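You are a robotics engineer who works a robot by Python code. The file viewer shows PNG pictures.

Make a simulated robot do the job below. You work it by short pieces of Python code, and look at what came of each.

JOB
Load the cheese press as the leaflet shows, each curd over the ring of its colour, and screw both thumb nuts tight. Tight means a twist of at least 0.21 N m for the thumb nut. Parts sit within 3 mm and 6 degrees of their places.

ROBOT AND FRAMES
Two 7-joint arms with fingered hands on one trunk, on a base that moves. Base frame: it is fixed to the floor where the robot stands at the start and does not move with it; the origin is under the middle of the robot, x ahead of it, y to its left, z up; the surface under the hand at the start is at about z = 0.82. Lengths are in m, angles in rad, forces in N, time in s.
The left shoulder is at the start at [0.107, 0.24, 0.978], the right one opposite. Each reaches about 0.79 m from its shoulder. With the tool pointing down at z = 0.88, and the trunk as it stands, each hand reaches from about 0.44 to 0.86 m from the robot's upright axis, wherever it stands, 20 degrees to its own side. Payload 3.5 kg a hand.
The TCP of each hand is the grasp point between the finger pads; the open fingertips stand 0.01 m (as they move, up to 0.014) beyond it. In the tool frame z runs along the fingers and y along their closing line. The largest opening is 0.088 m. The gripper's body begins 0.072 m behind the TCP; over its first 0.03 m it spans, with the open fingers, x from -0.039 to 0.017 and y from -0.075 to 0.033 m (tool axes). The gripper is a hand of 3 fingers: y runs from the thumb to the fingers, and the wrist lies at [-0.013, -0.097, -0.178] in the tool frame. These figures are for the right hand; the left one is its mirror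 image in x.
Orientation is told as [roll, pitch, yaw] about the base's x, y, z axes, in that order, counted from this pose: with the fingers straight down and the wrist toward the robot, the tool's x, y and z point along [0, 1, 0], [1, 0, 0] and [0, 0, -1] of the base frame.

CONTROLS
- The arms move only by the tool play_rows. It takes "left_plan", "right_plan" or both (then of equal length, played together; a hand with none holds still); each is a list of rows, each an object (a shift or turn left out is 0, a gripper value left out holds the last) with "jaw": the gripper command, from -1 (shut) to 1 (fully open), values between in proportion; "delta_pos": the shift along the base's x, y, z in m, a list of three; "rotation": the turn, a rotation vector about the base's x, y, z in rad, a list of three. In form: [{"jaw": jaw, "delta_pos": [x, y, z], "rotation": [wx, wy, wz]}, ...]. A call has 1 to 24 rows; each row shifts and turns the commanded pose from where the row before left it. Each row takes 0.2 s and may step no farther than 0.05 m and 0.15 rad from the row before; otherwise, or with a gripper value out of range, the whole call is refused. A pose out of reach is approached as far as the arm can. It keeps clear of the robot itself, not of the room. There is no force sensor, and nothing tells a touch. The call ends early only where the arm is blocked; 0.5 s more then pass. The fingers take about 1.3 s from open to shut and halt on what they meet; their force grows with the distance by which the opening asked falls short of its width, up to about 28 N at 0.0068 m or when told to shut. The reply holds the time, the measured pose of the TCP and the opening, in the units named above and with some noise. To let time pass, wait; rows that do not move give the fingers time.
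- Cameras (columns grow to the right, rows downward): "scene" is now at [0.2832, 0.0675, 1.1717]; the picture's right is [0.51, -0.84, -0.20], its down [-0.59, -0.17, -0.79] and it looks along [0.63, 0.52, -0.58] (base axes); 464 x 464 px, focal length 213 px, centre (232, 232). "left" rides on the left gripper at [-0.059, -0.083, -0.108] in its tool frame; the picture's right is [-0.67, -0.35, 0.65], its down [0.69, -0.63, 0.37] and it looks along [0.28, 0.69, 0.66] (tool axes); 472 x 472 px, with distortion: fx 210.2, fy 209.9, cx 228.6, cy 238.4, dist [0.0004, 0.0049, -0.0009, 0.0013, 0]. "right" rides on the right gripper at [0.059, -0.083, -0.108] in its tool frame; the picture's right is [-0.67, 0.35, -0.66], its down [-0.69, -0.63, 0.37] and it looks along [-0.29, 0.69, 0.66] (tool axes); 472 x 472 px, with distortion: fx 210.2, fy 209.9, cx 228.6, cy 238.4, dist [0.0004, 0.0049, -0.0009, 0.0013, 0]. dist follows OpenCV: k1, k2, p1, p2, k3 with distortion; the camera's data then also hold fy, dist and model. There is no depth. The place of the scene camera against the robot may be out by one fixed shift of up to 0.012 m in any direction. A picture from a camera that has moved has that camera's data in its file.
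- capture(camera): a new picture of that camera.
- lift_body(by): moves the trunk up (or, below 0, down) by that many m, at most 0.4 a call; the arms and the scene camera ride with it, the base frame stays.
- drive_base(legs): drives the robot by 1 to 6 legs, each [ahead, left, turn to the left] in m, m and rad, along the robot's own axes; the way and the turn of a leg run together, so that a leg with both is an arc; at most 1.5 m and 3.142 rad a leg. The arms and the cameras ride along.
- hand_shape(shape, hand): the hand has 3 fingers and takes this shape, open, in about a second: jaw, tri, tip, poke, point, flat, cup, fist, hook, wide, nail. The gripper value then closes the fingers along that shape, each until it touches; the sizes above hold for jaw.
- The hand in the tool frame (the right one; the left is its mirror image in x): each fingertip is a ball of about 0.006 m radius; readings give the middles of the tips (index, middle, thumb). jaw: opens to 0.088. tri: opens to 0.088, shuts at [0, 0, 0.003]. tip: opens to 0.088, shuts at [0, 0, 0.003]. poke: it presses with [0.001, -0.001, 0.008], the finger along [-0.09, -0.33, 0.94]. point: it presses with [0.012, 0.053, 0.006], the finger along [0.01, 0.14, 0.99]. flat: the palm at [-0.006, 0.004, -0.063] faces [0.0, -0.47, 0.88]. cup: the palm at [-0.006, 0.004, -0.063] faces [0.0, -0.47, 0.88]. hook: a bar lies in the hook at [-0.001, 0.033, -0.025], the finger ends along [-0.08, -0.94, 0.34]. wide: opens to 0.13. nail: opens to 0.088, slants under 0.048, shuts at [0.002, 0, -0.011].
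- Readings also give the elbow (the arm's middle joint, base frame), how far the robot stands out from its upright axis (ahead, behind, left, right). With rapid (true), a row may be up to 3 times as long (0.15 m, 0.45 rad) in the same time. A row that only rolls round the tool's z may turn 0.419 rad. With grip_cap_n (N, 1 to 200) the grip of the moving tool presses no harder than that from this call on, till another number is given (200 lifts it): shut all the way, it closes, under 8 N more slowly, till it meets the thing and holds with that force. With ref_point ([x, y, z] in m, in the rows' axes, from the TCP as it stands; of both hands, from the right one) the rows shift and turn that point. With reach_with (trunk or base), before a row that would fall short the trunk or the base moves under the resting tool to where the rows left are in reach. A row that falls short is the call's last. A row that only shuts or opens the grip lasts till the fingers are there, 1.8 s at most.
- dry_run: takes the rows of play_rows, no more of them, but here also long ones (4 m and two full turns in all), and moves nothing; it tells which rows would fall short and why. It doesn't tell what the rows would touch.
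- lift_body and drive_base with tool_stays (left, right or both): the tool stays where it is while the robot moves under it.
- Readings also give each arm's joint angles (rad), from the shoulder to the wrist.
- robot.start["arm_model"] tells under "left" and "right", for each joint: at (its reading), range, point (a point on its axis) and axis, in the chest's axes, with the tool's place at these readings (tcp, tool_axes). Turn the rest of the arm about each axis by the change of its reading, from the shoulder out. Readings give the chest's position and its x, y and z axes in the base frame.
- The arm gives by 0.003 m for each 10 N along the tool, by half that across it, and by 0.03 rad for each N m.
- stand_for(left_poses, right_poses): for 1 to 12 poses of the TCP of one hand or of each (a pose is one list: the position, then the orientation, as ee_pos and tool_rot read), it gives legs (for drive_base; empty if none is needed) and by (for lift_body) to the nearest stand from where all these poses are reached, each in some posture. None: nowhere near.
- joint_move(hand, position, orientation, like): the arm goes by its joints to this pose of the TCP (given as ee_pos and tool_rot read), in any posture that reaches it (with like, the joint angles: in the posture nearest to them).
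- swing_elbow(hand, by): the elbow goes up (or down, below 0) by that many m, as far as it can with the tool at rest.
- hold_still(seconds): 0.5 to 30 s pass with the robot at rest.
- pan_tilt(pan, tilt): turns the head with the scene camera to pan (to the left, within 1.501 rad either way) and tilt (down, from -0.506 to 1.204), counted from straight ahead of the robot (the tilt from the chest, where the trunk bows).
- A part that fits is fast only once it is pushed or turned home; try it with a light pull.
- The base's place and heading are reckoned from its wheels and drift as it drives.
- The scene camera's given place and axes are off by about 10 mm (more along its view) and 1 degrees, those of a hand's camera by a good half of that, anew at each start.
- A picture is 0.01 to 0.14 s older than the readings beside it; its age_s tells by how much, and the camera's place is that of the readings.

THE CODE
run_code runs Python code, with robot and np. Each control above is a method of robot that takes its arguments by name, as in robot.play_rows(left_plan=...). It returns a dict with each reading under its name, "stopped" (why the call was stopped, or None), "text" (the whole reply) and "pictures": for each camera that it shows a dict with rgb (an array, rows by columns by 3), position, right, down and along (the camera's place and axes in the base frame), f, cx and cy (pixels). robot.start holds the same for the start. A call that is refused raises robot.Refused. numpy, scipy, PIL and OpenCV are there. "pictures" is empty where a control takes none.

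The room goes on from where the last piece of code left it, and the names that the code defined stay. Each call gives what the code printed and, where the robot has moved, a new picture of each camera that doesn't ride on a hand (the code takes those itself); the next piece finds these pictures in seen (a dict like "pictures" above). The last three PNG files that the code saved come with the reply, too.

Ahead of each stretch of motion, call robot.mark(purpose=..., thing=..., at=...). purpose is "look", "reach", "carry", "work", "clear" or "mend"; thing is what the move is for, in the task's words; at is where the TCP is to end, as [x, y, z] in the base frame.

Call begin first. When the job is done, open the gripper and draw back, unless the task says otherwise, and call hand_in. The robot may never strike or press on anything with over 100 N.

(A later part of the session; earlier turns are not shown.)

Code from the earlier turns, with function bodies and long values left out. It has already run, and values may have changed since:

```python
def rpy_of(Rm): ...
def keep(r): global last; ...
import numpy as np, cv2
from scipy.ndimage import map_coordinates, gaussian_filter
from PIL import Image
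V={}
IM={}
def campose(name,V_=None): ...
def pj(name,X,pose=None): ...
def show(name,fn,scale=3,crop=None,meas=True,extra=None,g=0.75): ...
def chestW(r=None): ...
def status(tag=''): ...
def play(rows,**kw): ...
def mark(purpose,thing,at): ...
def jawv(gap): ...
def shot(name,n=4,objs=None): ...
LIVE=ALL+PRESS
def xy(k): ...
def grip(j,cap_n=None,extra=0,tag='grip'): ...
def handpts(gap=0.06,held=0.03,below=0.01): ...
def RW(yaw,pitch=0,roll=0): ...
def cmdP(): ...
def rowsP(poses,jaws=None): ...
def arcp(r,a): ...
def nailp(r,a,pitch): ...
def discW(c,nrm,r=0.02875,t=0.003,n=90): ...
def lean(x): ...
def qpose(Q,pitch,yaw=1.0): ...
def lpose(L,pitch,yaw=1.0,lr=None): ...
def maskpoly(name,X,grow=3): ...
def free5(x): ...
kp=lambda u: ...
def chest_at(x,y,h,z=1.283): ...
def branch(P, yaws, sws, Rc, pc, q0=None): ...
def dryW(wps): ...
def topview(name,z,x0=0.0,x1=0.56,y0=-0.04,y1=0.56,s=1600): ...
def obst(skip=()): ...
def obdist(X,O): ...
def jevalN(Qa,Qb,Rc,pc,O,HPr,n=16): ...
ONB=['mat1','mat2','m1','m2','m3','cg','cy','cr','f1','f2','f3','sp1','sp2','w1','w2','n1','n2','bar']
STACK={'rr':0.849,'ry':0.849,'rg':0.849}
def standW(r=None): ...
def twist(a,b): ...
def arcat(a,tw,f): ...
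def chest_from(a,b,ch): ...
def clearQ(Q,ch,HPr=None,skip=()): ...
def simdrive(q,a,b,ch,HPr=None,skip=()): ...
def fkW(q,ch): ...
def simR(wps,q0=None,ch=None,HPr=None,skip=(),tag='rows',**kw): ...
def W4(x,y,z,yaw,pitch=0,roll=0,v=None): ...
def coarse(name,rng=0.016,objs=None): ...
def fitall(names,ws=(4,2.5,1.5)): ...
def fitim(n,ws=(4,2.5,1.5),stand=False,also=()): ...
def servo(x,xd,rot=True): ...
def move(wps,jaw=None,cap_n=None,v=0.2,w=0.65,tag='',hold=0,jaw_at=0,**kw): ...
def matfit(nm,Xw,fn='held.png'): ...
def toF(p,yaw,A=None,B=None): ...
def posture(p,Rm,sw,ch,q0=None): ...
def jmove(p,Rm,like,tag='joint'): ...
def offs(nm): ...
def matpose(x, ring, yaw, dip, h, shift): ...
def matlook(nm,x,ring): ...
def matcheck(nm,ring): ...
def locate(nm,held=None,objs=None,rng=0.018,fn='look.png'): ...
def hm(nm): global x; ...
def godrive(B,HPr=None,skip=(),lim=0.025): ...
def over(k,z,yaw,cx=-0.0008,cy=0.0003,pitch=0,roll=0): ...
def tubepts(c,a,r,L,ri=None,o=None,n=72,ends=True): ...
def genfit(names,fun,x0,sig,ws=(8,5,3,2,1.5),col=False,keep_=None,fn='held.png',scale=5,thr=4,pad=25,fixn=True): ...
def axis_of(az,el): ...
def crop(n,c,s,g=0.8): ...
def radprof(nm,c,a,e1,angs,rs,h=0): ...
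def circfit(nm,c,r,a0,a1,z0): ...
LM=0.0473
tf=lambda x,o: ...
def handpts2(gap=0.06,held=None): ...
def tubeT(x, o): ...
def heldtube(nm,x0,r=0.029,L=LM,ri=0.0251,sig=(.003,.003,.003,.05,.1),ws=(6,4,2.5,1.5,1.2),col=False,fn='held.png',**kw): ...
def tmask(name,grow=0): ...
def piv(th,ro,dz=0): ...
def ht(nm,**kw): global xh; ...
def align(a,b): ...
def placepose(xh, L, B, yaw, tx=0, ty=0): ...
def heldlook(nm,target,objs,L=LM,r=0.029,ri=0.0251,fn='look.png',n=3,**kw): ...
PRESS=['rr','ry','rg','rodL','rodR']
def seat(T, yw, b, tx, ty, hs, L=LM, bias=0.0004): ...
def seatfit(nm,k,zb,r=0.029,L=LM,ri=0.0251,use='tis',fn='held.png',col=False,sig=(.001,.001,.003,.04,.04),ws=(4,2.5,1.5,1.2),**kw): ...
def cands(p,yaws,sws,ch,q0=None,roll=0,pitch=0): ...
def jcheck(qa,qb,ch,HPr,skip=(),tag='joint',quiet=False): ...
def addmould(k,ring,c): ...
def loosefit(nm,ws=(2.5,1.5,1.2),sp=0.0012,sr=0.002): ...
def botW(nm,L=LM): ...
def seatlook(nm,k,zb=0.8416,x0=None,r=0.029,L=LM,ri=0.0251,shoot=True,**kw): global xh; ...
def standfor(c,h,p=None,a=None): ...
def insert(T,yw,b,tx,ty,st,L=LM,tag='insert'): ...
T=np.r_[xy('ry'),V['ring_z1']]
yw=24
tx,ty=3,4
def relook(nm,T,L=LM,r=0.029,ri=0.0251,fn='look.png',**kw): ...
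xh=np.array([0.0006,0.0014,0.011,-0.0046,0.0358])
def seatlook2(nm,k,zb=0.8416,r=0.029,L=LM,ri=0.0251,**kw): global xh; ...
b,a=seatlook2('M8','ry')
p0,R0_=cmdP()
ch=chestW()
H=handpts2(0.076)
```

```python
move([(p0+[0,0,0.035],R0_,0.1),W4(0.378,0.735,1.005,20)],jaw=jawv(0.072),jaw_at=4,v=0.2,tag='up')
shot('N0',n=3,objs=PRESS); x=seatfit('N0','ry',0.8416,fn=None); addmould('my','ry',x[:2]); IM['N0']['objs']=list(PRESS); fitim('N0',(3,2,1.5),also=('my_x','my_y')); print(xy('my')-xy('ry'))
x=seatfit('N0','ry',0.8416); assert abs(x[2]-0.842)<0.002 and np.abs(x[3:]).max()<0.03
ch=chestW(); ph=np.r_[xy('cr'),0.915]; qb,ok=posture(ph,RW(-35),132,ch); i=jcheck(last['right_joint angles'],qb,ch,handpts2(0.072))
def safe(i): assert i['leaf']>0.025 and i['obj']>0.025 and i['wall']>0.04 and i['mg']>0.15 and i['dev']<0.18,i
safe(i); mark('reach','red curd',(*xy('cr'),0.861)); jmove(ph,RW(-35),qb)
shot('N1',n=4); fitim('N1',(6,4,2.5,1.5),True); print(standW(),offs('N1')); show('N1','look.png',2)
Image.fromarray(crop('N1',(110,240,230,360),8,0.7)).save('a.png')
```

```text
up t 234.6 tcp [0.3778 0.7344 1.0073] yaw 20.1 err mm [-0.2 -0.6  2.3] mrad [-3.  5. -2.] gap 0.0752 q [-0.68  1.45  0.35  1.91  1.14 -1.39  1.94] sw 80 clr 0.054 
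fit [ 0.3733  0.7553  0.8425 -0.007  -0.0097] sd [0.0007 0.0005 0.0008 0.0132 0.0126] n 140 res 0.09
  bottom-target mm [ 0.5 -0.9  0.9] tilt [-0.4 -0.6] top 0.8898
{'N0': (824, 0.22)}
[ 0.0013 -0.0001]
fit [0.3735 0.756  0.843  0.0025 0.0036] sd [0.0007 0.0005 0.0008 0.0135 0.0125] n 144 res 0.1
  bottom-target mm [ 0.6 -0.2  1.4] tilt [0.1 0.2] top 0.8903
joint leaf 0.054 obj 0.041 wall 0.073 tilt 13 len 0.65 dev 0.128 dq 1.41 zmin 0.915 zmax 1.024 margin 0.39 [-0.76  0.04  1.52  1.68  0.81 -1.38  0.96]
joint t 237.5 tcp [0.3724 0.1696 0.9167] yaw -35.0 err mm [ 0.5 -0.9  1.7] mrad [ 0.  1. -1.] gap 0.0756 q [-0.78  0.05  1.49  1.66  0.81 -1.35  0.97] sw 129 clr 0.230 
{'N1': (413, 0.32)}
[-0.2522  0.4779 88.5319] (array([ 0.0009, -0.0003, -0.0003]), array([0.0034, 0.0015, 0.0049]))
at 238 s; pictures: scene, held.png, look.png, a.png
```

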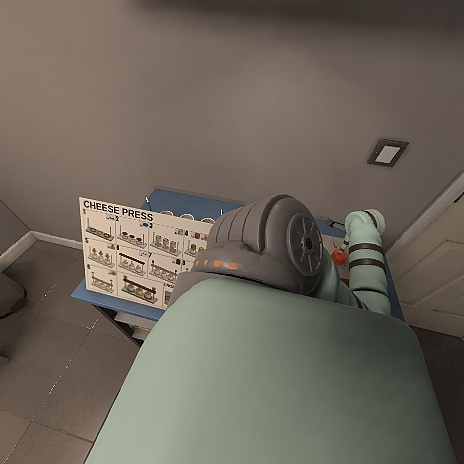

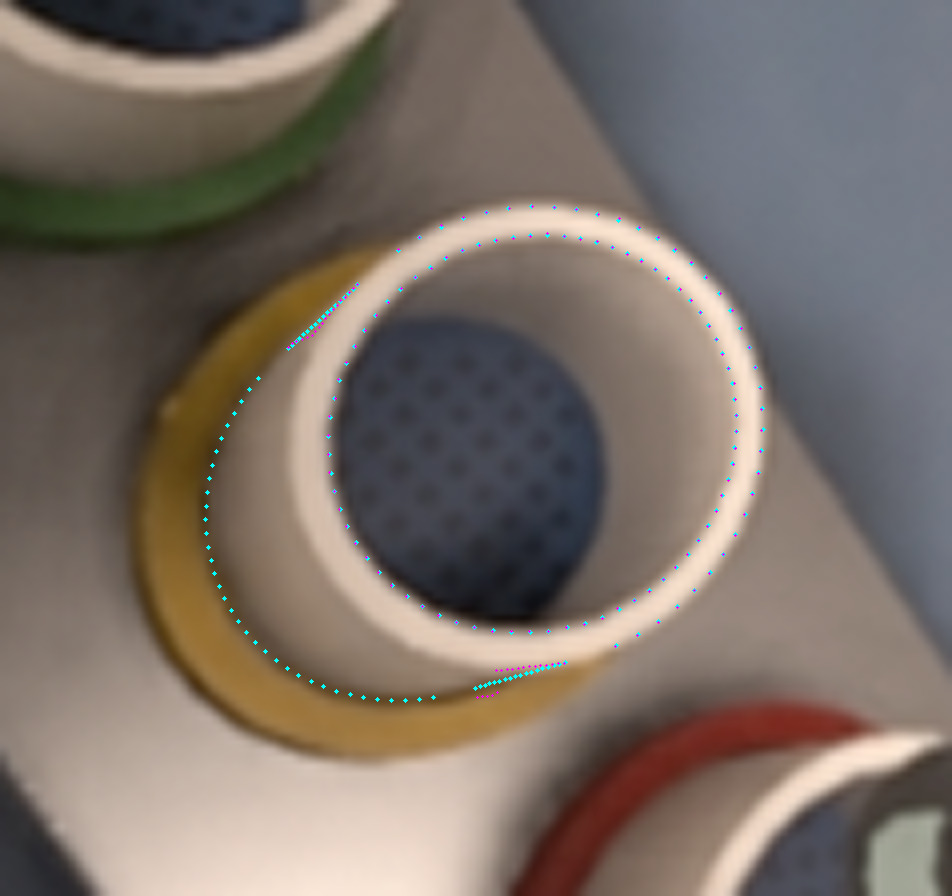

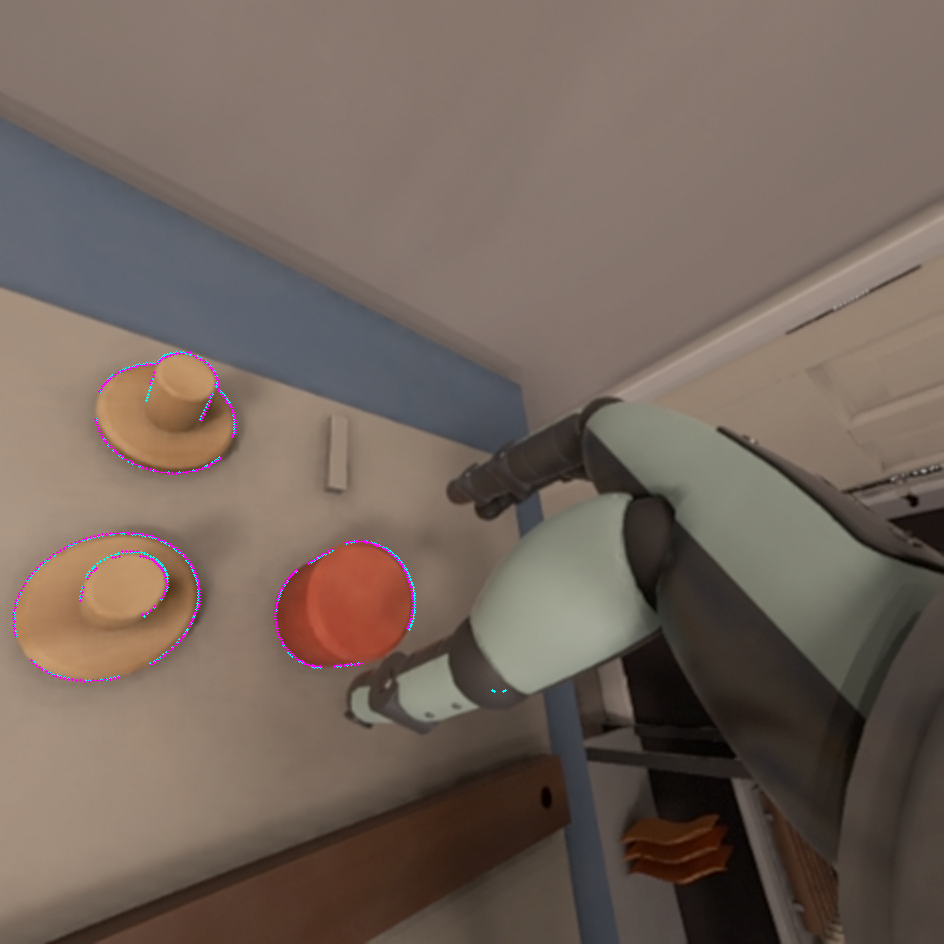

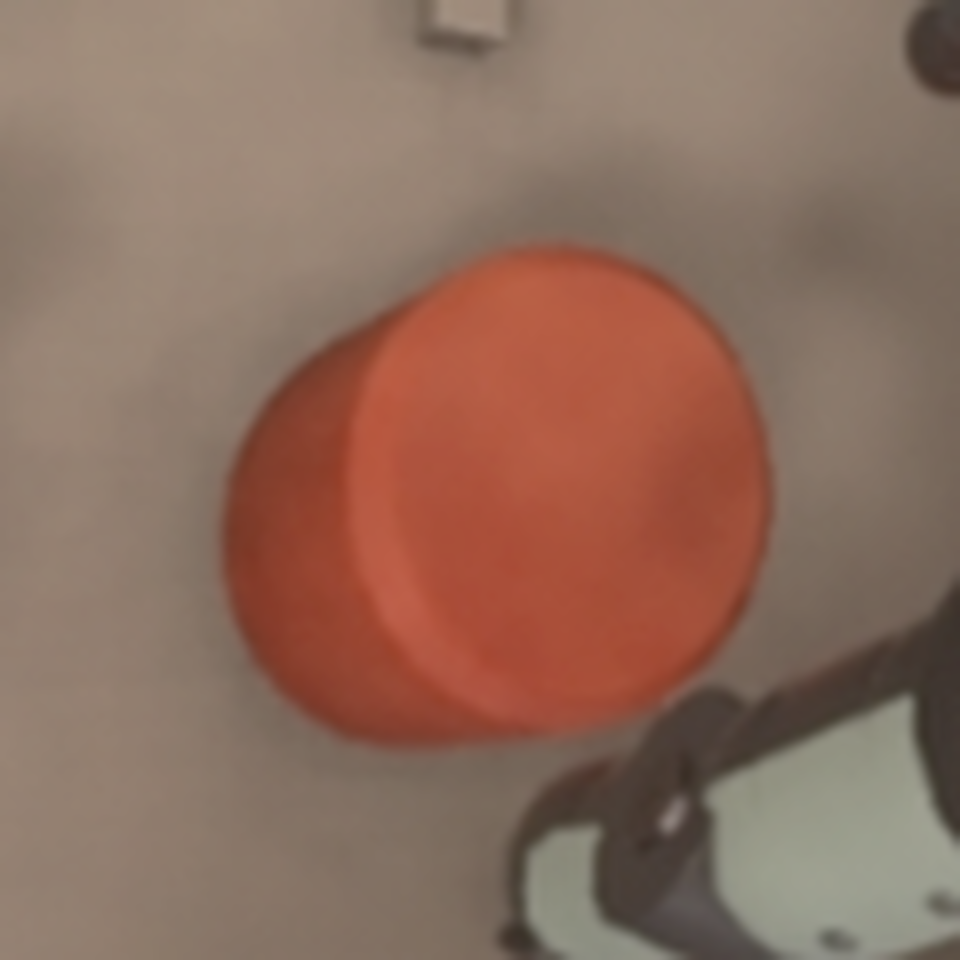

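```python
loosefit('N1'); fitim('N1',(2,1.5),also=('cr_x','cr_y')); print(xy('cr'))
o=campose('N1')[0]; a0=np.arctan2(o[1]-xy('cr')[1],o[0]-xy('cr')[0]); an=a0+np.linspace(-0.7,0.7,30); im=IM['N1']['p']['rgb'].astype(float)
def prof_(r,z):
    u=pj('N1',np.c_[xy('cr')[0]+r*np.cos(an),xy('cr')[1]+r*np.sin(an),0*an+z]); return np.mean([map_coordinates(im[...,c],[u[:,1],u[:,0]],order=1).mean() for c in range(3)])
print([(round(z,4),round(prof_(0.0243,z),1)) for z in np.arange(0.858,0.882,0.001)])
print([(round(z,4),round(prof_(0.0243,z),1)) for z in np.arange(0.826,0.838,0.001)])
```

```text
{'N1': (409, 0.33)}
{'N1': (413, 0.32)}
[0.3723 0.1708]
[(np.float64(0.858), np.float64(60.6)), (np.float64(0.859), np.float64(60.9)), (np.float64(0.86), np.float64(61.1)), (np.float64(0.861), np.float64(61.2)), (np.float64(0.862), np.float64(61.6)), (np.float64(0.863), np.float64(62.8)), (np.float64(0.864), np.float64(65.2)), (np.float64(0.865), np.float64(69.6)), (np.float64(0.866), np.float64(74.9)), (np.float64(0.867), np.float64(79.8)), (np.float64(0.868), np.float64(83.0)), (np.float64(0.869), np.float64(84.4)), (np.float64(0.87), np.float64(84.9)), (np.float64(0.871), np.float64(84.9)), (np.float64(0.872), np.float64(84.9)), (np.float64(0.873), np.float64(84.8)), (np.float64(0.874), np.float64(84.1)), (np.float64(0.875), np.float64(82.8)), (np.float64(0.876), np.float64(81.2)), (np.float64(0.877), np.float64(79.6)), (np.float64(0.878), np.float64(78.4)), (np.float64(0.879), np.float64(77.5)), (np.float64(0.88), np.float64(77.1)), (np.float64(0.881), np.float64(76.9)), (np.float64(0.882), np.float64(76.9))]
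[(np.float64(0.826), np.float64(79.2)), (np.float64(0.827), np.float64(78.4)), (np.float64(0.828), np.float64(77.3)), (np.float64(0.829), np.float64(75.0)), (np.float64(0.83), np.float64(71.4)), (np.float64(0.831), np.float64(66.4)), (np.float64(0.832), np.float64(60.3)), (np.float64(0.833), np.float64(54.7)), (np.float64(0.834), np.float64(50.9)), (np.float64(0.835), np.float64(48.9)), (np.float64(0.836), np.float64(48.2)), (np.float64(0.837), np.float64(48.5)), (np.float64(0.838), np.float64(49.1))]
at 238 s; pictures: none, as the robot has not moved
```

```python
OFF=offs('N1')[0]*[1,1,0]; LC=0.0345; RC=0.0243
p2,R2=over('cr',0.8635,-35)
move([(p2+[0,0,0.025],R2,0.1),(p2,R2,0.07)],jaw=jawv(0.066),tag='down'); print(last['right_fingertips'])
shot('N2',n=3); tmask('N2'); xh=heldtube('N2',[0,0,0.0145,0,0],r=RC,L=LC,ri=None,col=True,sig=(.003,.003,.003,.01,.01))
```

```text
down t 239.0 tcp [0.3715 0.1724 0.8628] yaw -35.1 err mm [ 0.1  0.4 -0.7] mrad [-0.  1.  2.] gap 0.0691 q [-0.72  0.05  1.44  1.52  0.7  -1.18  0.91] sw 129 clr 0.224 
[[0.0048, 0.0402, 0.0036], [-0.0091, 0.0395, 0.0026], [-0.0002, -0.039, 0.0031]]
fit [-0.0014  0.0009  0.0134  0.0004 -0.0031] sd [0.0001 0.0003 0.0005 0.0092 0.0081] n 72 res 0.09
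  tool mm [-1.4  0.9 13.4] tilt [ 0.  -0.2]
at 239 s; pictures: scene, held.png
```

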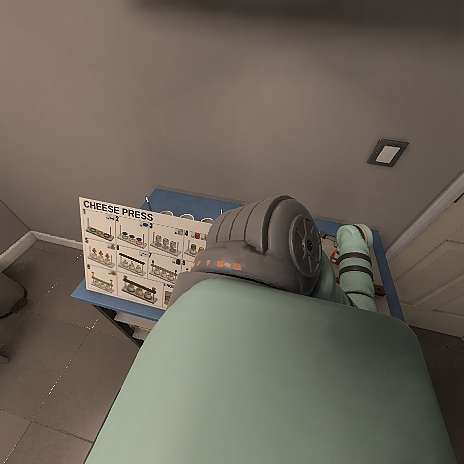

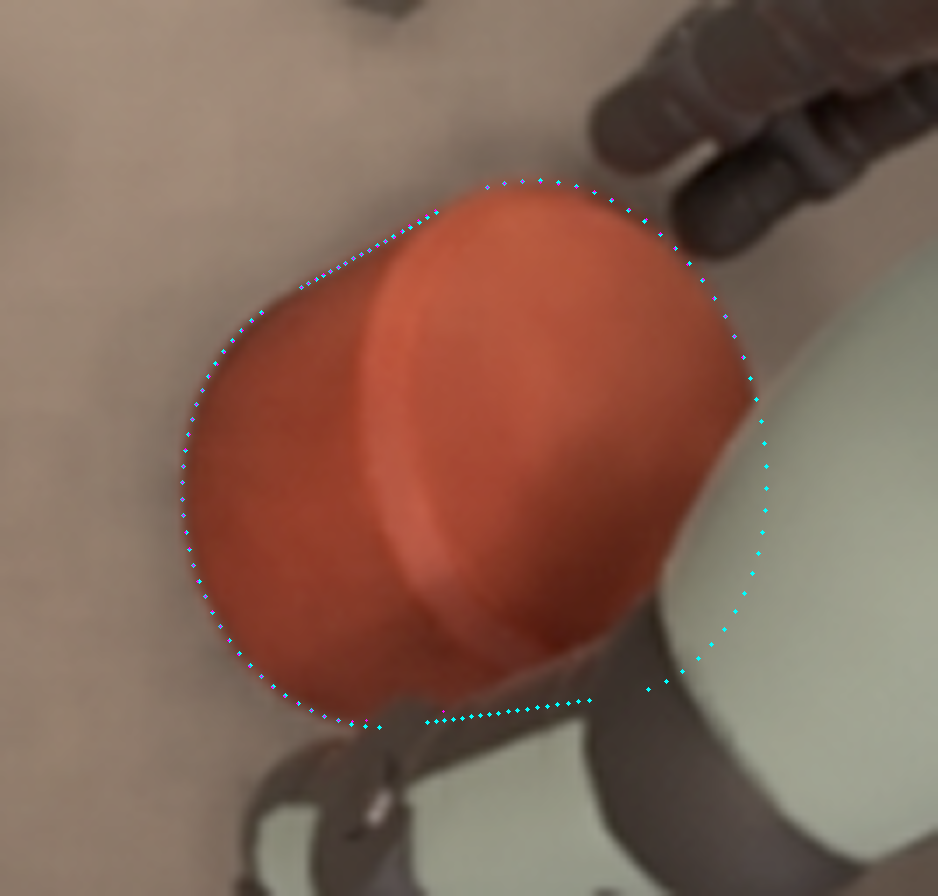

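```python
grip(-1,7)
ONB.remove('cr'); LIVE.remove('cr')
mark('carry','red curd',(*xy('rr'),0.902))
p0,R0_=cmdP()
move([(p0+[0,0,0.045],R0_,0.12),W4(0.372,0.21,0.97,-28)],v=0.2,tag='lift'); print(last['right_fingertips'])
CK=dict(r=RC,L=LC,ri=None,col=True)
shot('N3',n=3); ht('N3',**CK)
HC=handpts(0.05,0.0245,0.034)
ch=chestW(); ph=(0.375,0.685,1.03); qb,ok=posture(ph,RW(14),83,ch); i=jcheck(last['right_joint angles'],qb,ch,HC)
```

```text
grip t 241.0 tcp [0.3712 0.172  0.8621] yaw -35.0 err mm [-0.1 -0.  -1.4] mrad [ 0.  1. -0.] gap 0.0428 q [-0.72  0.04  1.44  1.52  0.7  -1.17  0.91] sw 129 clr 0.224 
   tips [[0.005, 0.0268, 0.0033], [-0.0089, 0.026, 0.0028], [0.0003, -0.0297, 0.0023]]
lift t 242.4 tcp [0.3717 0.209  0.9709] yaw -28.1 err mm [-0.3 -1.   0.9] mrad [ 0. -5.  2.] gap 0.0426 q [-0.82  0.06  1.5   1.86  0.96 -1.55  1.01] sw 129 clr 0.234 
[[0.005, 0.0268, 0.0033], [-0.0089, 0.026, 0.0028], [0.0005, -0.0305, 0.0025]]
fit [-0.0012 -0.001   0.0129  0.0085 -0.0006] sd [0.0002 0.0004 0.0006 0.0313 0.0175] n 65 res 0.1
  tool mm [-1.2 -1.  12.9] tilt [ 0.5 -0. ]
joint leaf 0.067 obj 0.043 wall 0.110 tilt 10 len 0.55 dev 0.108 dq 1.31 zmin 0.969 zmax 1.056 margin 0.25 [-0.9   1.37  0.59  2.03  1.21 -1.52  2.02]
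at 242 s; pictures: scene, held.png
```

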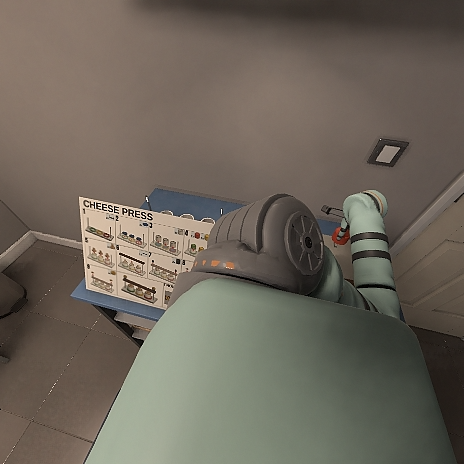

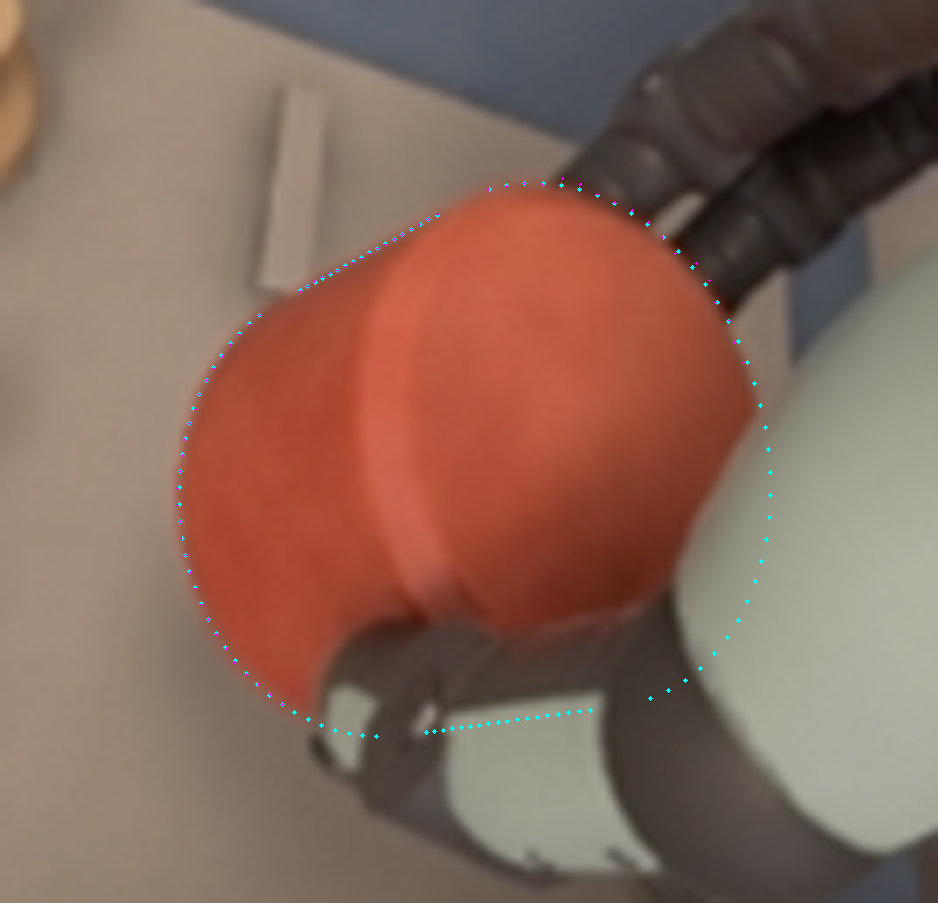

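```python
safe(i); jmove(ph,RW(14),qb)
shot('N4',n=3,objs=PRESS); ht('N4',fn=None,**CK); fitim('N4',(6,4,2.5,1.5),True); OFF=offs('N4')[0]; print(standW(),OFF)
T=np.r_[xy('mr'),V['pm_z1']]; yw=14
ph,Rh=placepose(xh,LC,T+[0,0,0.009],yw,0,0); print(ph,np.degrees(rpy_of(Rh)))
wps=[(ph-OFF+[0,0.002,0.04],Rh,0.15),(ph-OFF,Rh,0.07)]
simR(wps,HPr=handpts2(0.045),skip=('rr',))
move(wps,tag='hover')
b,a=relook('N5',T,LC,RC,None,col=True)
```

```text
joint t 245.3 tcp [0.376  0.6838 1.03  ] yaw 14.0 err mm [ 1.  -1.2  0. ] mrad [-1.  3. -1.] gap 0.0421 q [-0.91  1.34  0.62  2.04  1.2  -1.53  2.  ] sw 84 clr 0.068 
fit [-0.0005 -0.0006  0.0127 -0.0082  0.0064] sd [0.0002 0.0004 0.0006 0.031  0.0175] n 66 res 0.09
  tool mm [-0.5 -0.6 12.7] tilt [-0.5  0.4]
{'N4': (742, 0.21)}
[-0.253   0.4752 88.7769] [ 0.0006  0.0002 -0.    ]
[0.3748 0.6715 0.9279] [-0.366   0.4701 13.9985]
rows leaf 0.042 obj 0.023 (end 0.023) margin 0.29 j1 sw 81>80 [-0.7   1.28  0.2   1.91  0.92 -1.35  2.05]
hover t 246.8 tcp [0.3739 0.6703 0.9289] yaw 14.1 err mm [-0.3 -1.   1. ] mrad [-0.  1. -1.] gap 0.0421 q [-0.67  1.18  0.24  1.91  0.9  -1.4   1.97] sw 87 clr 0.042 
fit [-0.0002 -0.0014  0.0119 -0.0063  0.0139] sd [0.0002 0.0004 0.0006 0.0313 0.02  ] n 62 res 0.17
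  tool mm [-0.2 -1.4 11.9] tilt [-0.4  0.8]
{'N5': (747, 0.35)}
{'N5': (739, 0.32)}
bottom - target mm [-1.4  0.2  9.8] axis deg [ 0.4 -0.5] offs [ 0.1  0.1 -0.1]
at 247 s; pictures: scene, look.png
```

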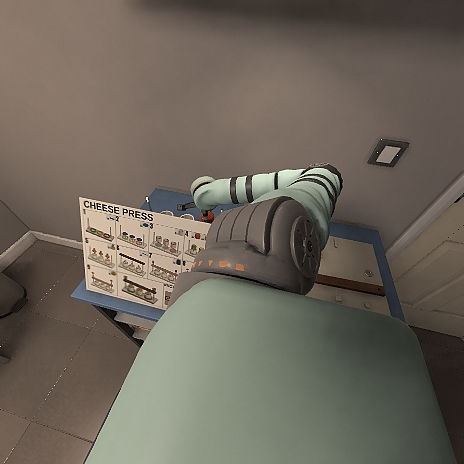

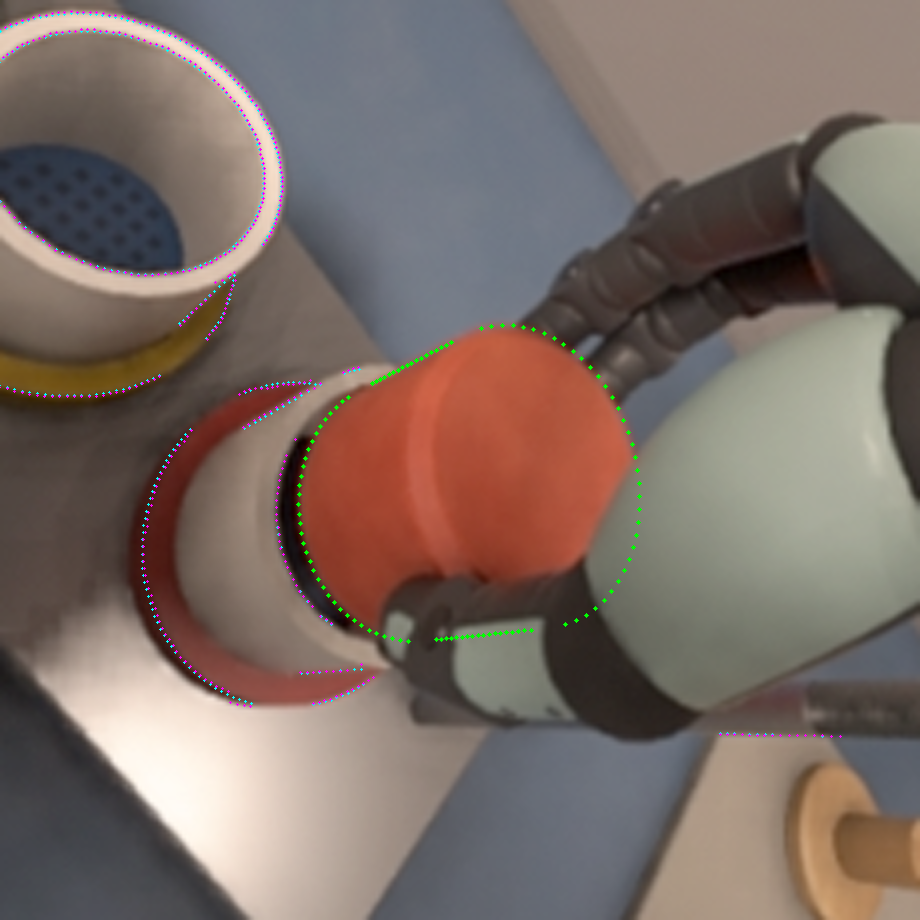

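```python
def lower(T,yw,b,hs,L,tag='lower'):
    p0,R0_=cmdP(); aT=tubeT(xh,0); bt=R0_@(xh[:3]-aT*L/2); O=b-(p0+bt)
    play(rowsP([(T+[0,0,h*1e-3]-bt-O,R0_) for h in hs])); status(tag)
lower(T,yw,b+[0.0003,0,0],[7,4,1,-3,-8,-13,-16.5],LC)
shot('N6',n=3,objs=PRESS); Image.fromarray(crop('N6',(100,190,320,400),4)).save('a.png'); print(last['right_fingertips'])
```

```text
lower t 248.5 tcp [0.3747 0.6707 0.9014] yaw 14.1 err mm [-0.7 -0.4 -0.2] mrad [-0.  1. -1.] gap 0.0425 q [-0.62  1.13  0.17  1.85  0.82 -1.35  1.95] sw 88 clr 0.036 
[[0.005, 0.0268, 0.0033], [-0.0079, 0.0265, 0.003], [0.0, -0.0297, 0.0017]]
at 249 s; pictures: scene, a.png
```

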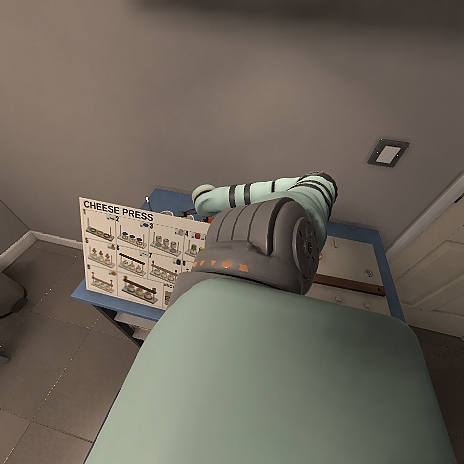

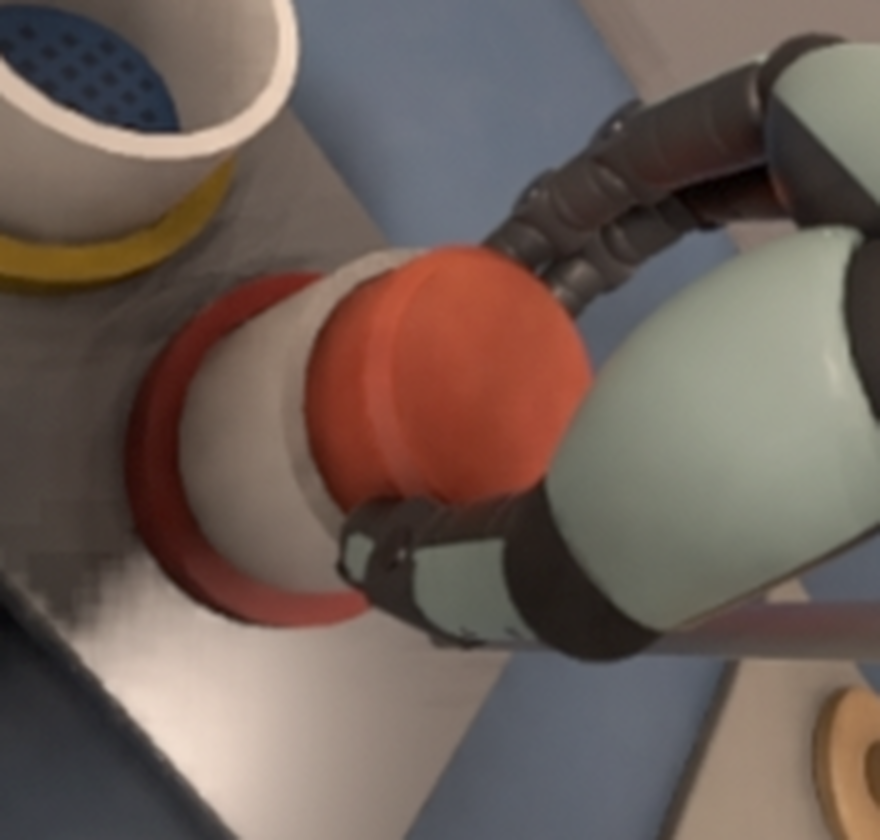

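```python
mark('clear','red curd',(0.38,0.72,1.015))
grip(jawv(0.066),10)
shot('N7',n=3,objs=PRESS); Image.fromarray(crop('N7',(100,190,320,400),4)).save('a.png')
p0,R0_=cmdP(); H=handpts2(0.066); ch=chestW()
for top in [(0.385,0.72,1.015,20),(0.385,0.745,1.015,30),(0.385,0.745,1.015,50)]:
  qe=simR([(p0+[0,0.002,0.03],R0_),W4(0.378,0.69,0.975,18),W4(*top)],HPr=H,skip=('rr',))
  for h in (50,58,65):
    B=standfor(xy('cy'),h,top); print('  ',B); chB=simdrive(qe,standW(),B,ch,H); y=top[3]+h-standW()[2]
    simR([W4(*xy('cy'),0.863,y)],q0=qe,ch=chB,HPr=H,skip=('cy',),tag='      yaw %.0f'%y)
```

```text
grip t 249.9 tcp [0.3749 0.6708 0.9013] yaw 14.1 err mm [-0.4 -0.3 -0.3] mrad [-0.  1. -1.] gap 0.0668 q [-0.62  1.13  0.17  1.85  0.82 -1.35  1.95] sw 88 clr 0.036 
   tips [[0.0045, 0.0386, 0.0029], [-0.0084, 0.0388, 0.004], [0.0003, -0.0402, 0.0028]]
rows leaf 0.040 obj 0.015 (end 0.091) margin 0.44 j1 sw 87>87 [-0.68  1.35  0.43  1.92  1.16 -1.46  1.85]
   [-0.4373  0.5989 50.    ]
drive [ 0.052  0.22  -0.677] leaf 0.010 obj 0.032 corner -0.038 end tcp [0.213 0.39  1.015]
      yaw -19 leaf 0.043 obj 0.024 (end 0.024) margin 0.50 j1 sw 86>90 [-0.38  1.11 -0.03  1.64  0.74 -1.21  1.82]
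   [-0.4601  0.5063 58.    ]
drive [-0.03   0.21  -0.537] leaf 0.008 obj 0.030 corner -0.038 end tcp [0.213 0.39  1.015]
      yaw -11 leaf 0.053 obj 0.025 (end 0.025) margin 0.50 j1 sw 86>90 [-0.38  1.11 -0.03  1.64  0.74 -1.21  1.82]
   [-0.4692  0.4234 65.    ]
drive [-0.1    0.2   -0.415] leaf 0.006 obj 0.029 corner -0.038 end tcp [0.213 0.39  1.015]
      yaw -4 leaf 0.064 obj 0.025 (end 0.025) margin 0.50 j1 sw 86>90 [-0.38  1.11 -0.03  1.64  0.74 -1.21  1.82]
rows leaf 0.040 obj 0.016 (end 0.108) margin 0.44 j1 sw 87>86 [-0.63  1.38  0.39  1.86  1.15 -1.31  1.64]
   [-0.453   0.5794 50.    ]
drive [ 0.028  0.228 -0.677] leaf 0.010 obj 0.030 corner -0.038 end tcp [0.213 0.39  1.015]
      yaw -9 leaf 0.056 obj 0.025 (end 0.025) margin 0.56 j1 sw 86>92 [-0.33  1.11 -0.04  1.58  0.74 -1.07  1.58]
   [-0.4729  0.4848 58.    ]
drive [-0.054  0.216 -0.537] leaf 0.006 obj 0.029 corner -0.038 end tcp [0.213 0.39  1.015]
      yaw -1 leaf 0.070 obj 0.025 (end 0.025) margin 0.56 j1 sw 86>92 [-0.33  1.11 -0.04  1.58  0.74 -1.07  1.58]
   [-0.4793  0.4005 65.    ]
drive [-0.125  0.205 -0.415] leaf 0.007 obj 0.028 corner -0.038 end tcp [0.213 0.39  1.015]
      yaw 6 leaf 0.082 obj 0.025 (end 0.025) margin 0.56 j1 sw 86>92 [-0.33  1.11 -0.04  1.58  0.74 -1.07  1.58]
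rows leaf 0.040 obj 0.016 (end 0.097) margin 0.40 j1 sw 87>83 [-0.75  1.38  0.47  1.81  1.22 -0.98  1.11]
   [-0.453   0.5794 50.    ]
drive [ 0.028  0.228 -0.677] leaf 0.013 obj 0.029 corner -0.038 end tcp [0.213 0.39  1.015]
      yaw 11 leaf 0.092 obj 0.024 (end 0.024) margin 0.44 j1 sw 83>89 [-0.39  1.12  0.02  1.53  0.86 -0.77  1.03]
   [-0.4729  0.4848 58.    ]
drive [-0.054  0.216 -0.537] leaf 0.012 obj 0.029 corner -0.038 end tcp [0.213 0.39  1.015]
      yaw 19 leaf 0.108 obj 0.024 (end 0.024) margin 0.44 j1 sw 83>89 [-0.39  1.12  0.02  1.53  0.86 -0.77  1.03]
   [-0.4793  0.4005 65.    ]
drive [-0.125  0.205 -0.415] leaf 0.010 obj 0.030 corner -0.038 end tcp [0.213 0.39  1.015]
      yaw 26 leaf 0.122 obj 0.026 (end 0.026) margin 0.44 j1 sw 83>89 [-0.39  1.12  0.02  1.53  0.86 -0.77  1.03]
at 250 s; pictures: scene, a.png
```

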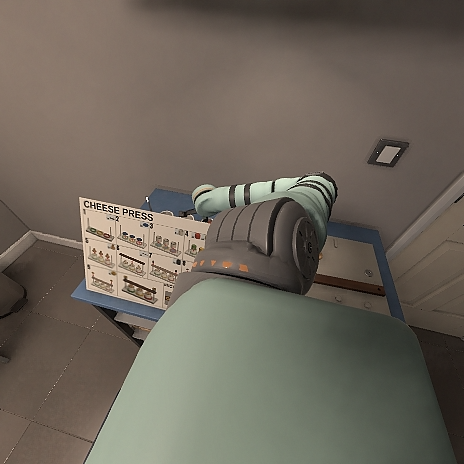

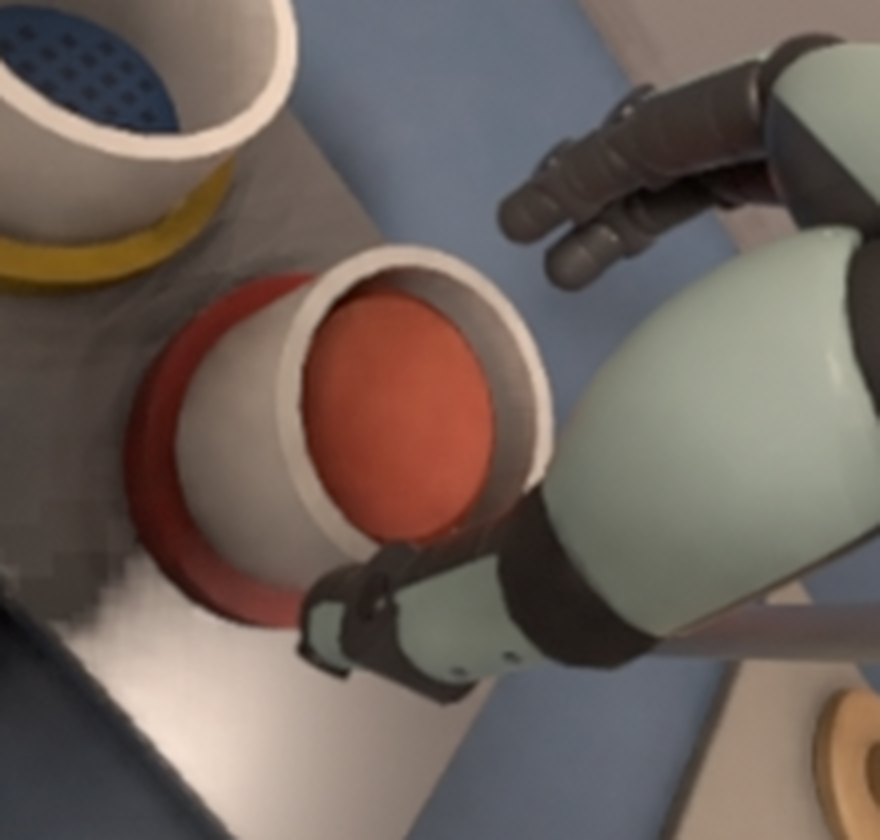

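```python
def driveclr(q,a,B,ch,HPr,skip=()):
    tw=twist(a,np.array(B,float)); o=np.array([[x[0] for x in clearQ(np.array(q)[None],chest_from(a,arcat(a,tw,f),ch),HPr,skip)[:2]] for f in np.linspace(0,1,13)]); return o.min(0)
a=standW()
for top in [(0.385,0.745,1.015,30),(0.385,0.745,1.04,30)]:
  qe=simR([(p0+[0,0.002,0.03],R0_),W4(0.378,0.69,0.975,18),W4(*top)],HPr=H,skip=('rr',))
  for h in (40,47,55):
    for dx,dy in [(0,0),(0.03,-0.03),(0.06,-0.03),(0.03,-0.06),(0.06,-0.08)]:
        B=standfor(xy('cy')+[dx,dy],h,top); print('  ',h,dx,dy,B.round(3),driveclr(qe,a,B,ch,H).round(3))
```

```text
rows leaf 0.040 obj 0.016 (end 0.108) margin 0.44 j1 sw 87>86 [-0.63  1.38  0.39  1.86  1.15 -1.31  1.64]
   40 0 0 [-0.41   0.692 40.   ] [0.014 0.034]
   40 0.03 -0.03 [-0.38   0.662 40.   ] [0.035 0.04 ]
   40 0.06 -0.03 [-0.35   0.662 40.   ] [0.048 0.037]
   40 0.03 -0.06 [-0.38   0.632 40.   ] [0.043 0.038]
   40 0.06 -0.08 [-0.35   0.612 40.   ] [0.06  0.033]
   47 0 0 [-0.442  0.614 47.   ] [0.01  0.032]
   47 0.03 -0.03 [-0.412  0.584 47.   ] [0.029 0.037]
   47 0.06 -0.03 [-0.382  0.584 47.   ] [0.042 0.039]
   47 0.03 -0.06 [-0.412  0.554 47.   ] [0.037 0.038]
   47 0.06 -0.08 [-0.382  0.534 47.   ] [0.052 0.035]
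   55 0 0 [-0.467  0.521 55.   ] [0.007 0.03 ]
   55 0.03 -0.03 [-0.437  0.491 55.   ] [0.025 0.034]
   55 0.06 -0.03 [-0.407  0.491 55.   ] [0.037 0.04 ]
   55 0.03 -0.06 [-0.437  0.461 55.   ] [0.031 0.034]
   55 0.06 -0.08 [-0.407  0.441 55.   ] [0.046 0.038]
rows leaf 0.040 obj 0.016 (end 0.118) margin 0.44 j1 sw 87>87 [-0.68  1.4   0.48  1.88  1.22 -1.36  1.63]
   40 0 0 [-0.41   0.692 40.   ] [0.036 0.057]
   40 0.03 -0.03 [-0.38   0.662 40.   ] [0.051 0.061]
   40 0.06 -0.03 [-0.35   0.662 40.   ] [0.065 0.059]
   40 0.03 -0.06 [-0.38   0.632 40.   ] [0.06 0.06]
   40 0.06 -0.08 [-0.35   0.612 40.   ] [0.076 0.057]
   47 0 0 [-0.442  0.614 47.   ] [0.033 0.056]
   47 0.03 -0.03 [-0.412  0.584 47.   ] [0.046 0.059]
   47 0.06 -0.03 [-0.382  0.584 47.   ] [0.059 0.061]
   47 0.03 -0.06 [-0.412  0.554 47.   ] [0.053 0.06 ]
   47 0.06 -0.08 [-0.382  0.534 47.   ] [0.069 0.058]
   55 0 0 [-0.467  0.521 55.   ] [0.031 0.054]
   55 0.03 -0.03 [-0.437  0.491 55.   ] [0.043 0.057]
   55 0.06 -0.03 [-0.407  0.491 55.   ] [0.053 0.061]
   55 0.03 -0.06 [-0.437  0.461 55.   ] [0.047 0.057]
   55 0.06 -0.08 [-0.407  0.441 55.   ] [0.062 0.06 ]
at 250 s; pictures: none, as the robot has not moved
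```

```python
top=(0.385,0.745,1.04,30)
move([(p0+[0,0.002,0.03],R0_,0.12),W4(0.378,0.69,0.975,18),W4(*top)],v=0.2,tag='up')
mark('reach','yellow curd',(*xy('cy'),0.863))
B=standfor(xy('cy')+[0.02,-0.02],48); print(B); godrive(B,H)
locate('O1')
```

```text
up t 251.7 tcp [0.3862 0.7487 1.0408] yaw 29.9 err mm [1.2 3.7 0.8] mrad [ 0. -2.  2.] gap 0.0674 q [-0.68  1.41  0.49  1.87  1.23 -1.36  1.62] sw 87 clr 0.078 
[-0.426   0.5826 48.    ]
drive [ 0.037  0.205 -0.712] [0.043 0.057]
robot [-0.4305  0.5758] 49.9 
drove t 254.1 tcp [0.2405 0.3944 1.0396] yaw -9.0 err mm [ 5.   9.3 -0.4] mrad [ 1. -2.  1.] gap 0.0674 q [-0.68  1.41  0.49  1.87  1.23 -1.35  1.62] sw 87 clr 0.090 
coarse 1.5 -13.5 3.43
{'O1': (480, 0.22)}
stand [-0.4279  0.5761 48.9453] offs [ 0.0009 -0.0001 -0.0007]
at 254 s; pictures: scene, look.png
```

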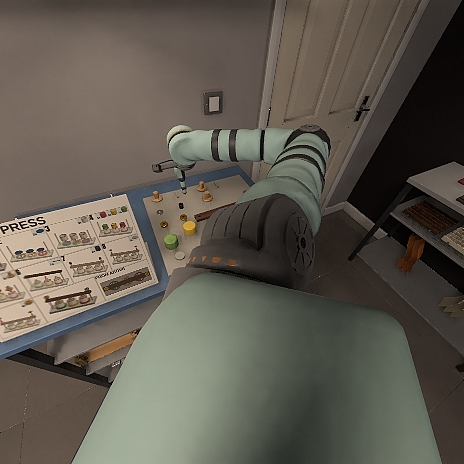

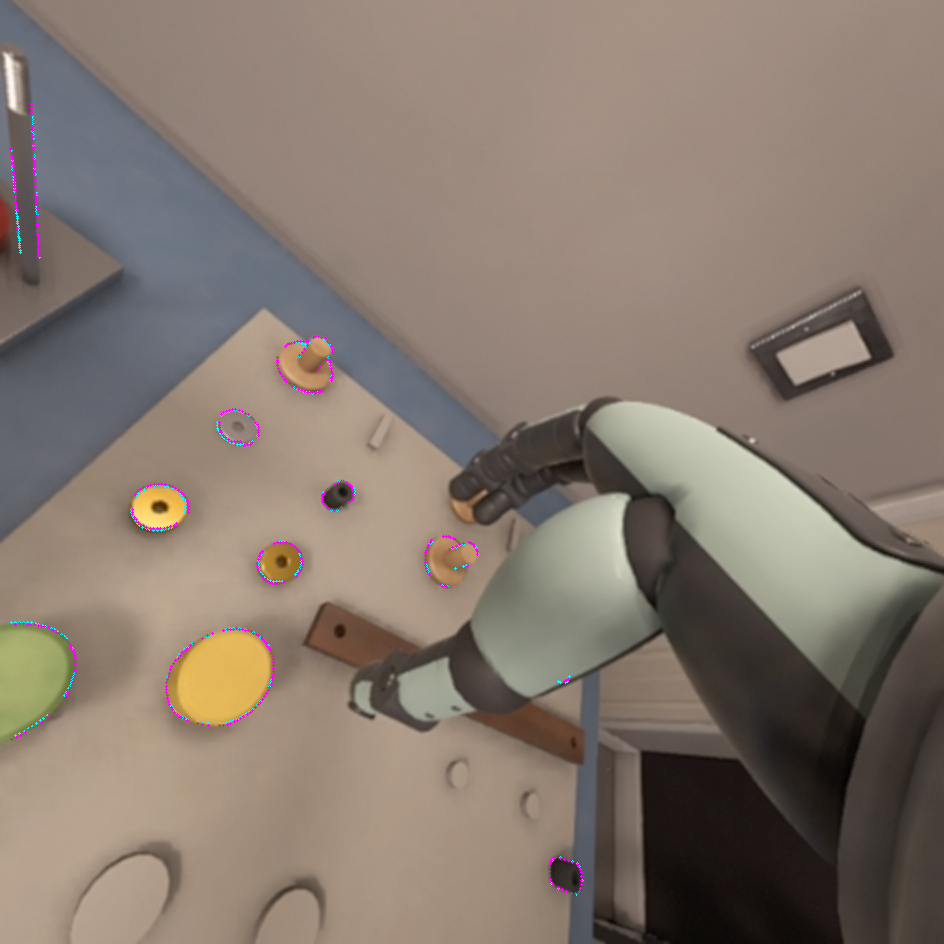

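```python
OFF=offs('O1')[0]*[1,1,0]; top_here=cmdP(); y=-10
p2,R2=over('cy',0.8635,y,cx=-0.0012,cy=-0.0005)
wps=[(p2+[0,0,0.06],R2,0.2),(p2+[0,0,0.03],R2,0.1),(p2,R2,0.07)]; simR(wps,HPr=H,skip=('cy',))
move(wps,tag='down')
shot('O2',n=3); tmask('O2'); xh=heldtube('O2',[-0.001,0,0.0135,0,0],sig=(.003,.003,.003,.01,.01),**CK)
```

```text
rows leaf 0.053 obj 0.025 (end 0.025) margin 0.52 j1 sw 85>89 [-0.37  1.13 -0.06  1.69  0.71 -1.14  1.71]
down t 256.0 tcp [0.2132 0.3927 0.8649] yaw -9.8 err mm [-0.1  1.3  1.4] mrad [ 2. -2. -3.] gap 0.0674 q [-0.38  1.1  -0.02  1.69  0.71 -1.14  1.67] sw 92 clr 0.055 
fit [-0.0028 -0.0011  0.0158  0.0001 -0.0027] sd [0.0002 0.0003 0.0005 0.0093 0.008 ] n 65 res 0.11
  tool mm [-2.8 -1.1 15.8] tilt [ 0.  -0.2]
at 256 s; pictures: scene, held.png
```

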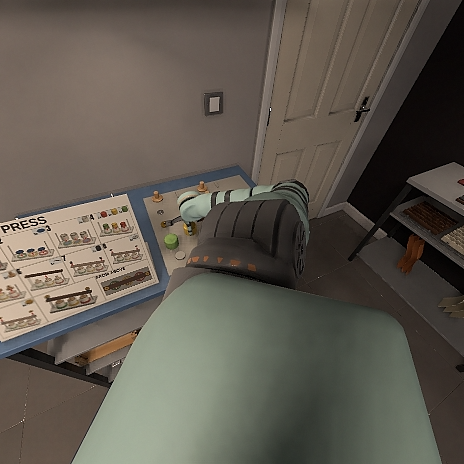

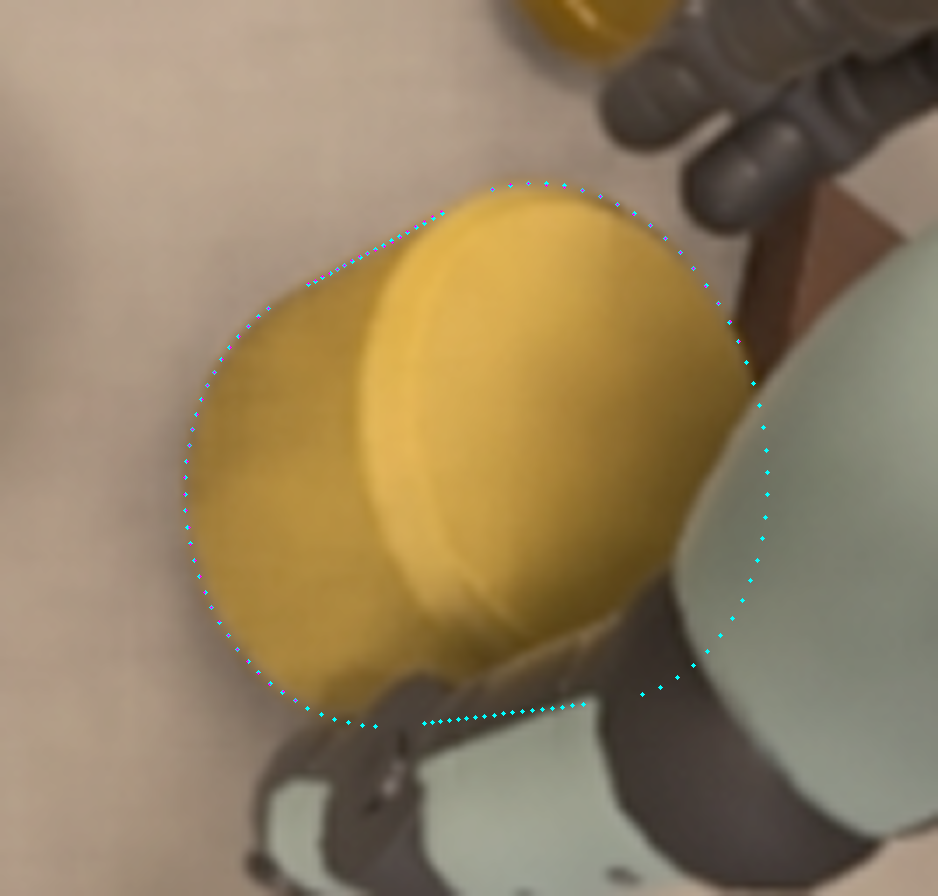

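```python
def gripat(d,j,cap_n):
    p0,R0_=cmdP(); rows=rowsP([(p0+R0_@np.array(d),R0_)],[j])+[dict(jaw=float(j))]
    play(rows,grip_cap_n=cap_n); status('grip'); print('   tips',last['right_fingertips'])
gripat([-0.0013,0,0.0022],-1,7)
ONB.remove('cy'); LIVE.remove('cy'); mark('carry','yellow curd',(*xy('ry'),0.902))
p0,R0_=cmdP()
move([(p0+[0,0,0.035],R0_,0.1),(np.r_[top_here[0][:2],1.045],top_here[1])],v=0.2,tag='lift'); print(last['right_fingertips'])
shot('O3',n=3); ht('O3',**CK); assert abs(xh[2]-0.0135)<0.003
B=standfor(xy('ry')+[0.008,-0.004],88); print(B); godrive(B,HC)
locate('O4',held=lambda n:ht(n,**CK),objs=PRESS); print(last['right_fingertips'])
```

```text
grip t 256.9 tcp [0.2122 0.3905 0.8634] yaw -10.0 err mm [-0.8  0.4  2.1] mrad [ 1. -2. -1.] gap 0.0501 q [-0.38  1.1  -0.02  1.69  0.71 -1.13  1.66] sw 92 clr 0.057 
   tips [[0.0051, 0.0287, 0.003], [-0.0095, 0.0292, 0.0045], [-0.0002, -0.0326, 0.003]]
lift t 258.9 tcp [0.2355 0.3868 1.0468] yaw -9.8 err mm [-4.5  2.9  1.8] mrad [-0.  2. -1.] gap 0.0424 q [-0.69  1.4   0.52  1.89  1.24 -1.39  1.63] sw 88 clr 0.101 
[[0.0063, 0.0269, 0.0033], [-0.0105, 0.0252, 0.0031], [-0.0002, -0.0299, 0.0022]]
fit [-0.0023 -0.0017  0.0142  0.009  -0.0416] sd [0.0002 0.0004 0.0006 0.0295 0.0164] n 65 res 0.07
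  tool mm [-2.3 -1.7 14.2] tilt [ 0.5 -2.4]
[-0.2591  0.4813 88.    ]
drive [-0.027 -0.195  0.681] [0.043 0.032]
robot [-0.2515  0.4799] 88.1 
drove t 261.2 tcp [0.3888 0.7468 1.0477] yaw 28.9 err mm [ 0.9 -5.6  2.7] mrad [-2. -1.  6.] gap 0.0412 q [-0.69  1.4   0.52  1.89  1.24 -1.38  1.63] sw 88 clr 0.084 
fit [-0.0016 -0.0025  0.0137 -0.003  -0.0759] sd [0.0002 0.0005 0.0007 0.0308 0.0148] n 64 res 0.09
  tool mm [-1.6 -2.5 13.7] tilt [-0.2 -4.3]
coarse -6.0 9.0 5.15
{'O4': (792, 0.22)}
stand [-0.254   0.4817 88.7696] offs [ 0.0016 -0.0013  0.0006]
[[0.005, 0.0246, 0.0038], [-0.0105, 0.0252, 0.0031], [0.0012, -0.0294, 0.0024]]
at 261 s; pictures: scene, held.png, look.png
```

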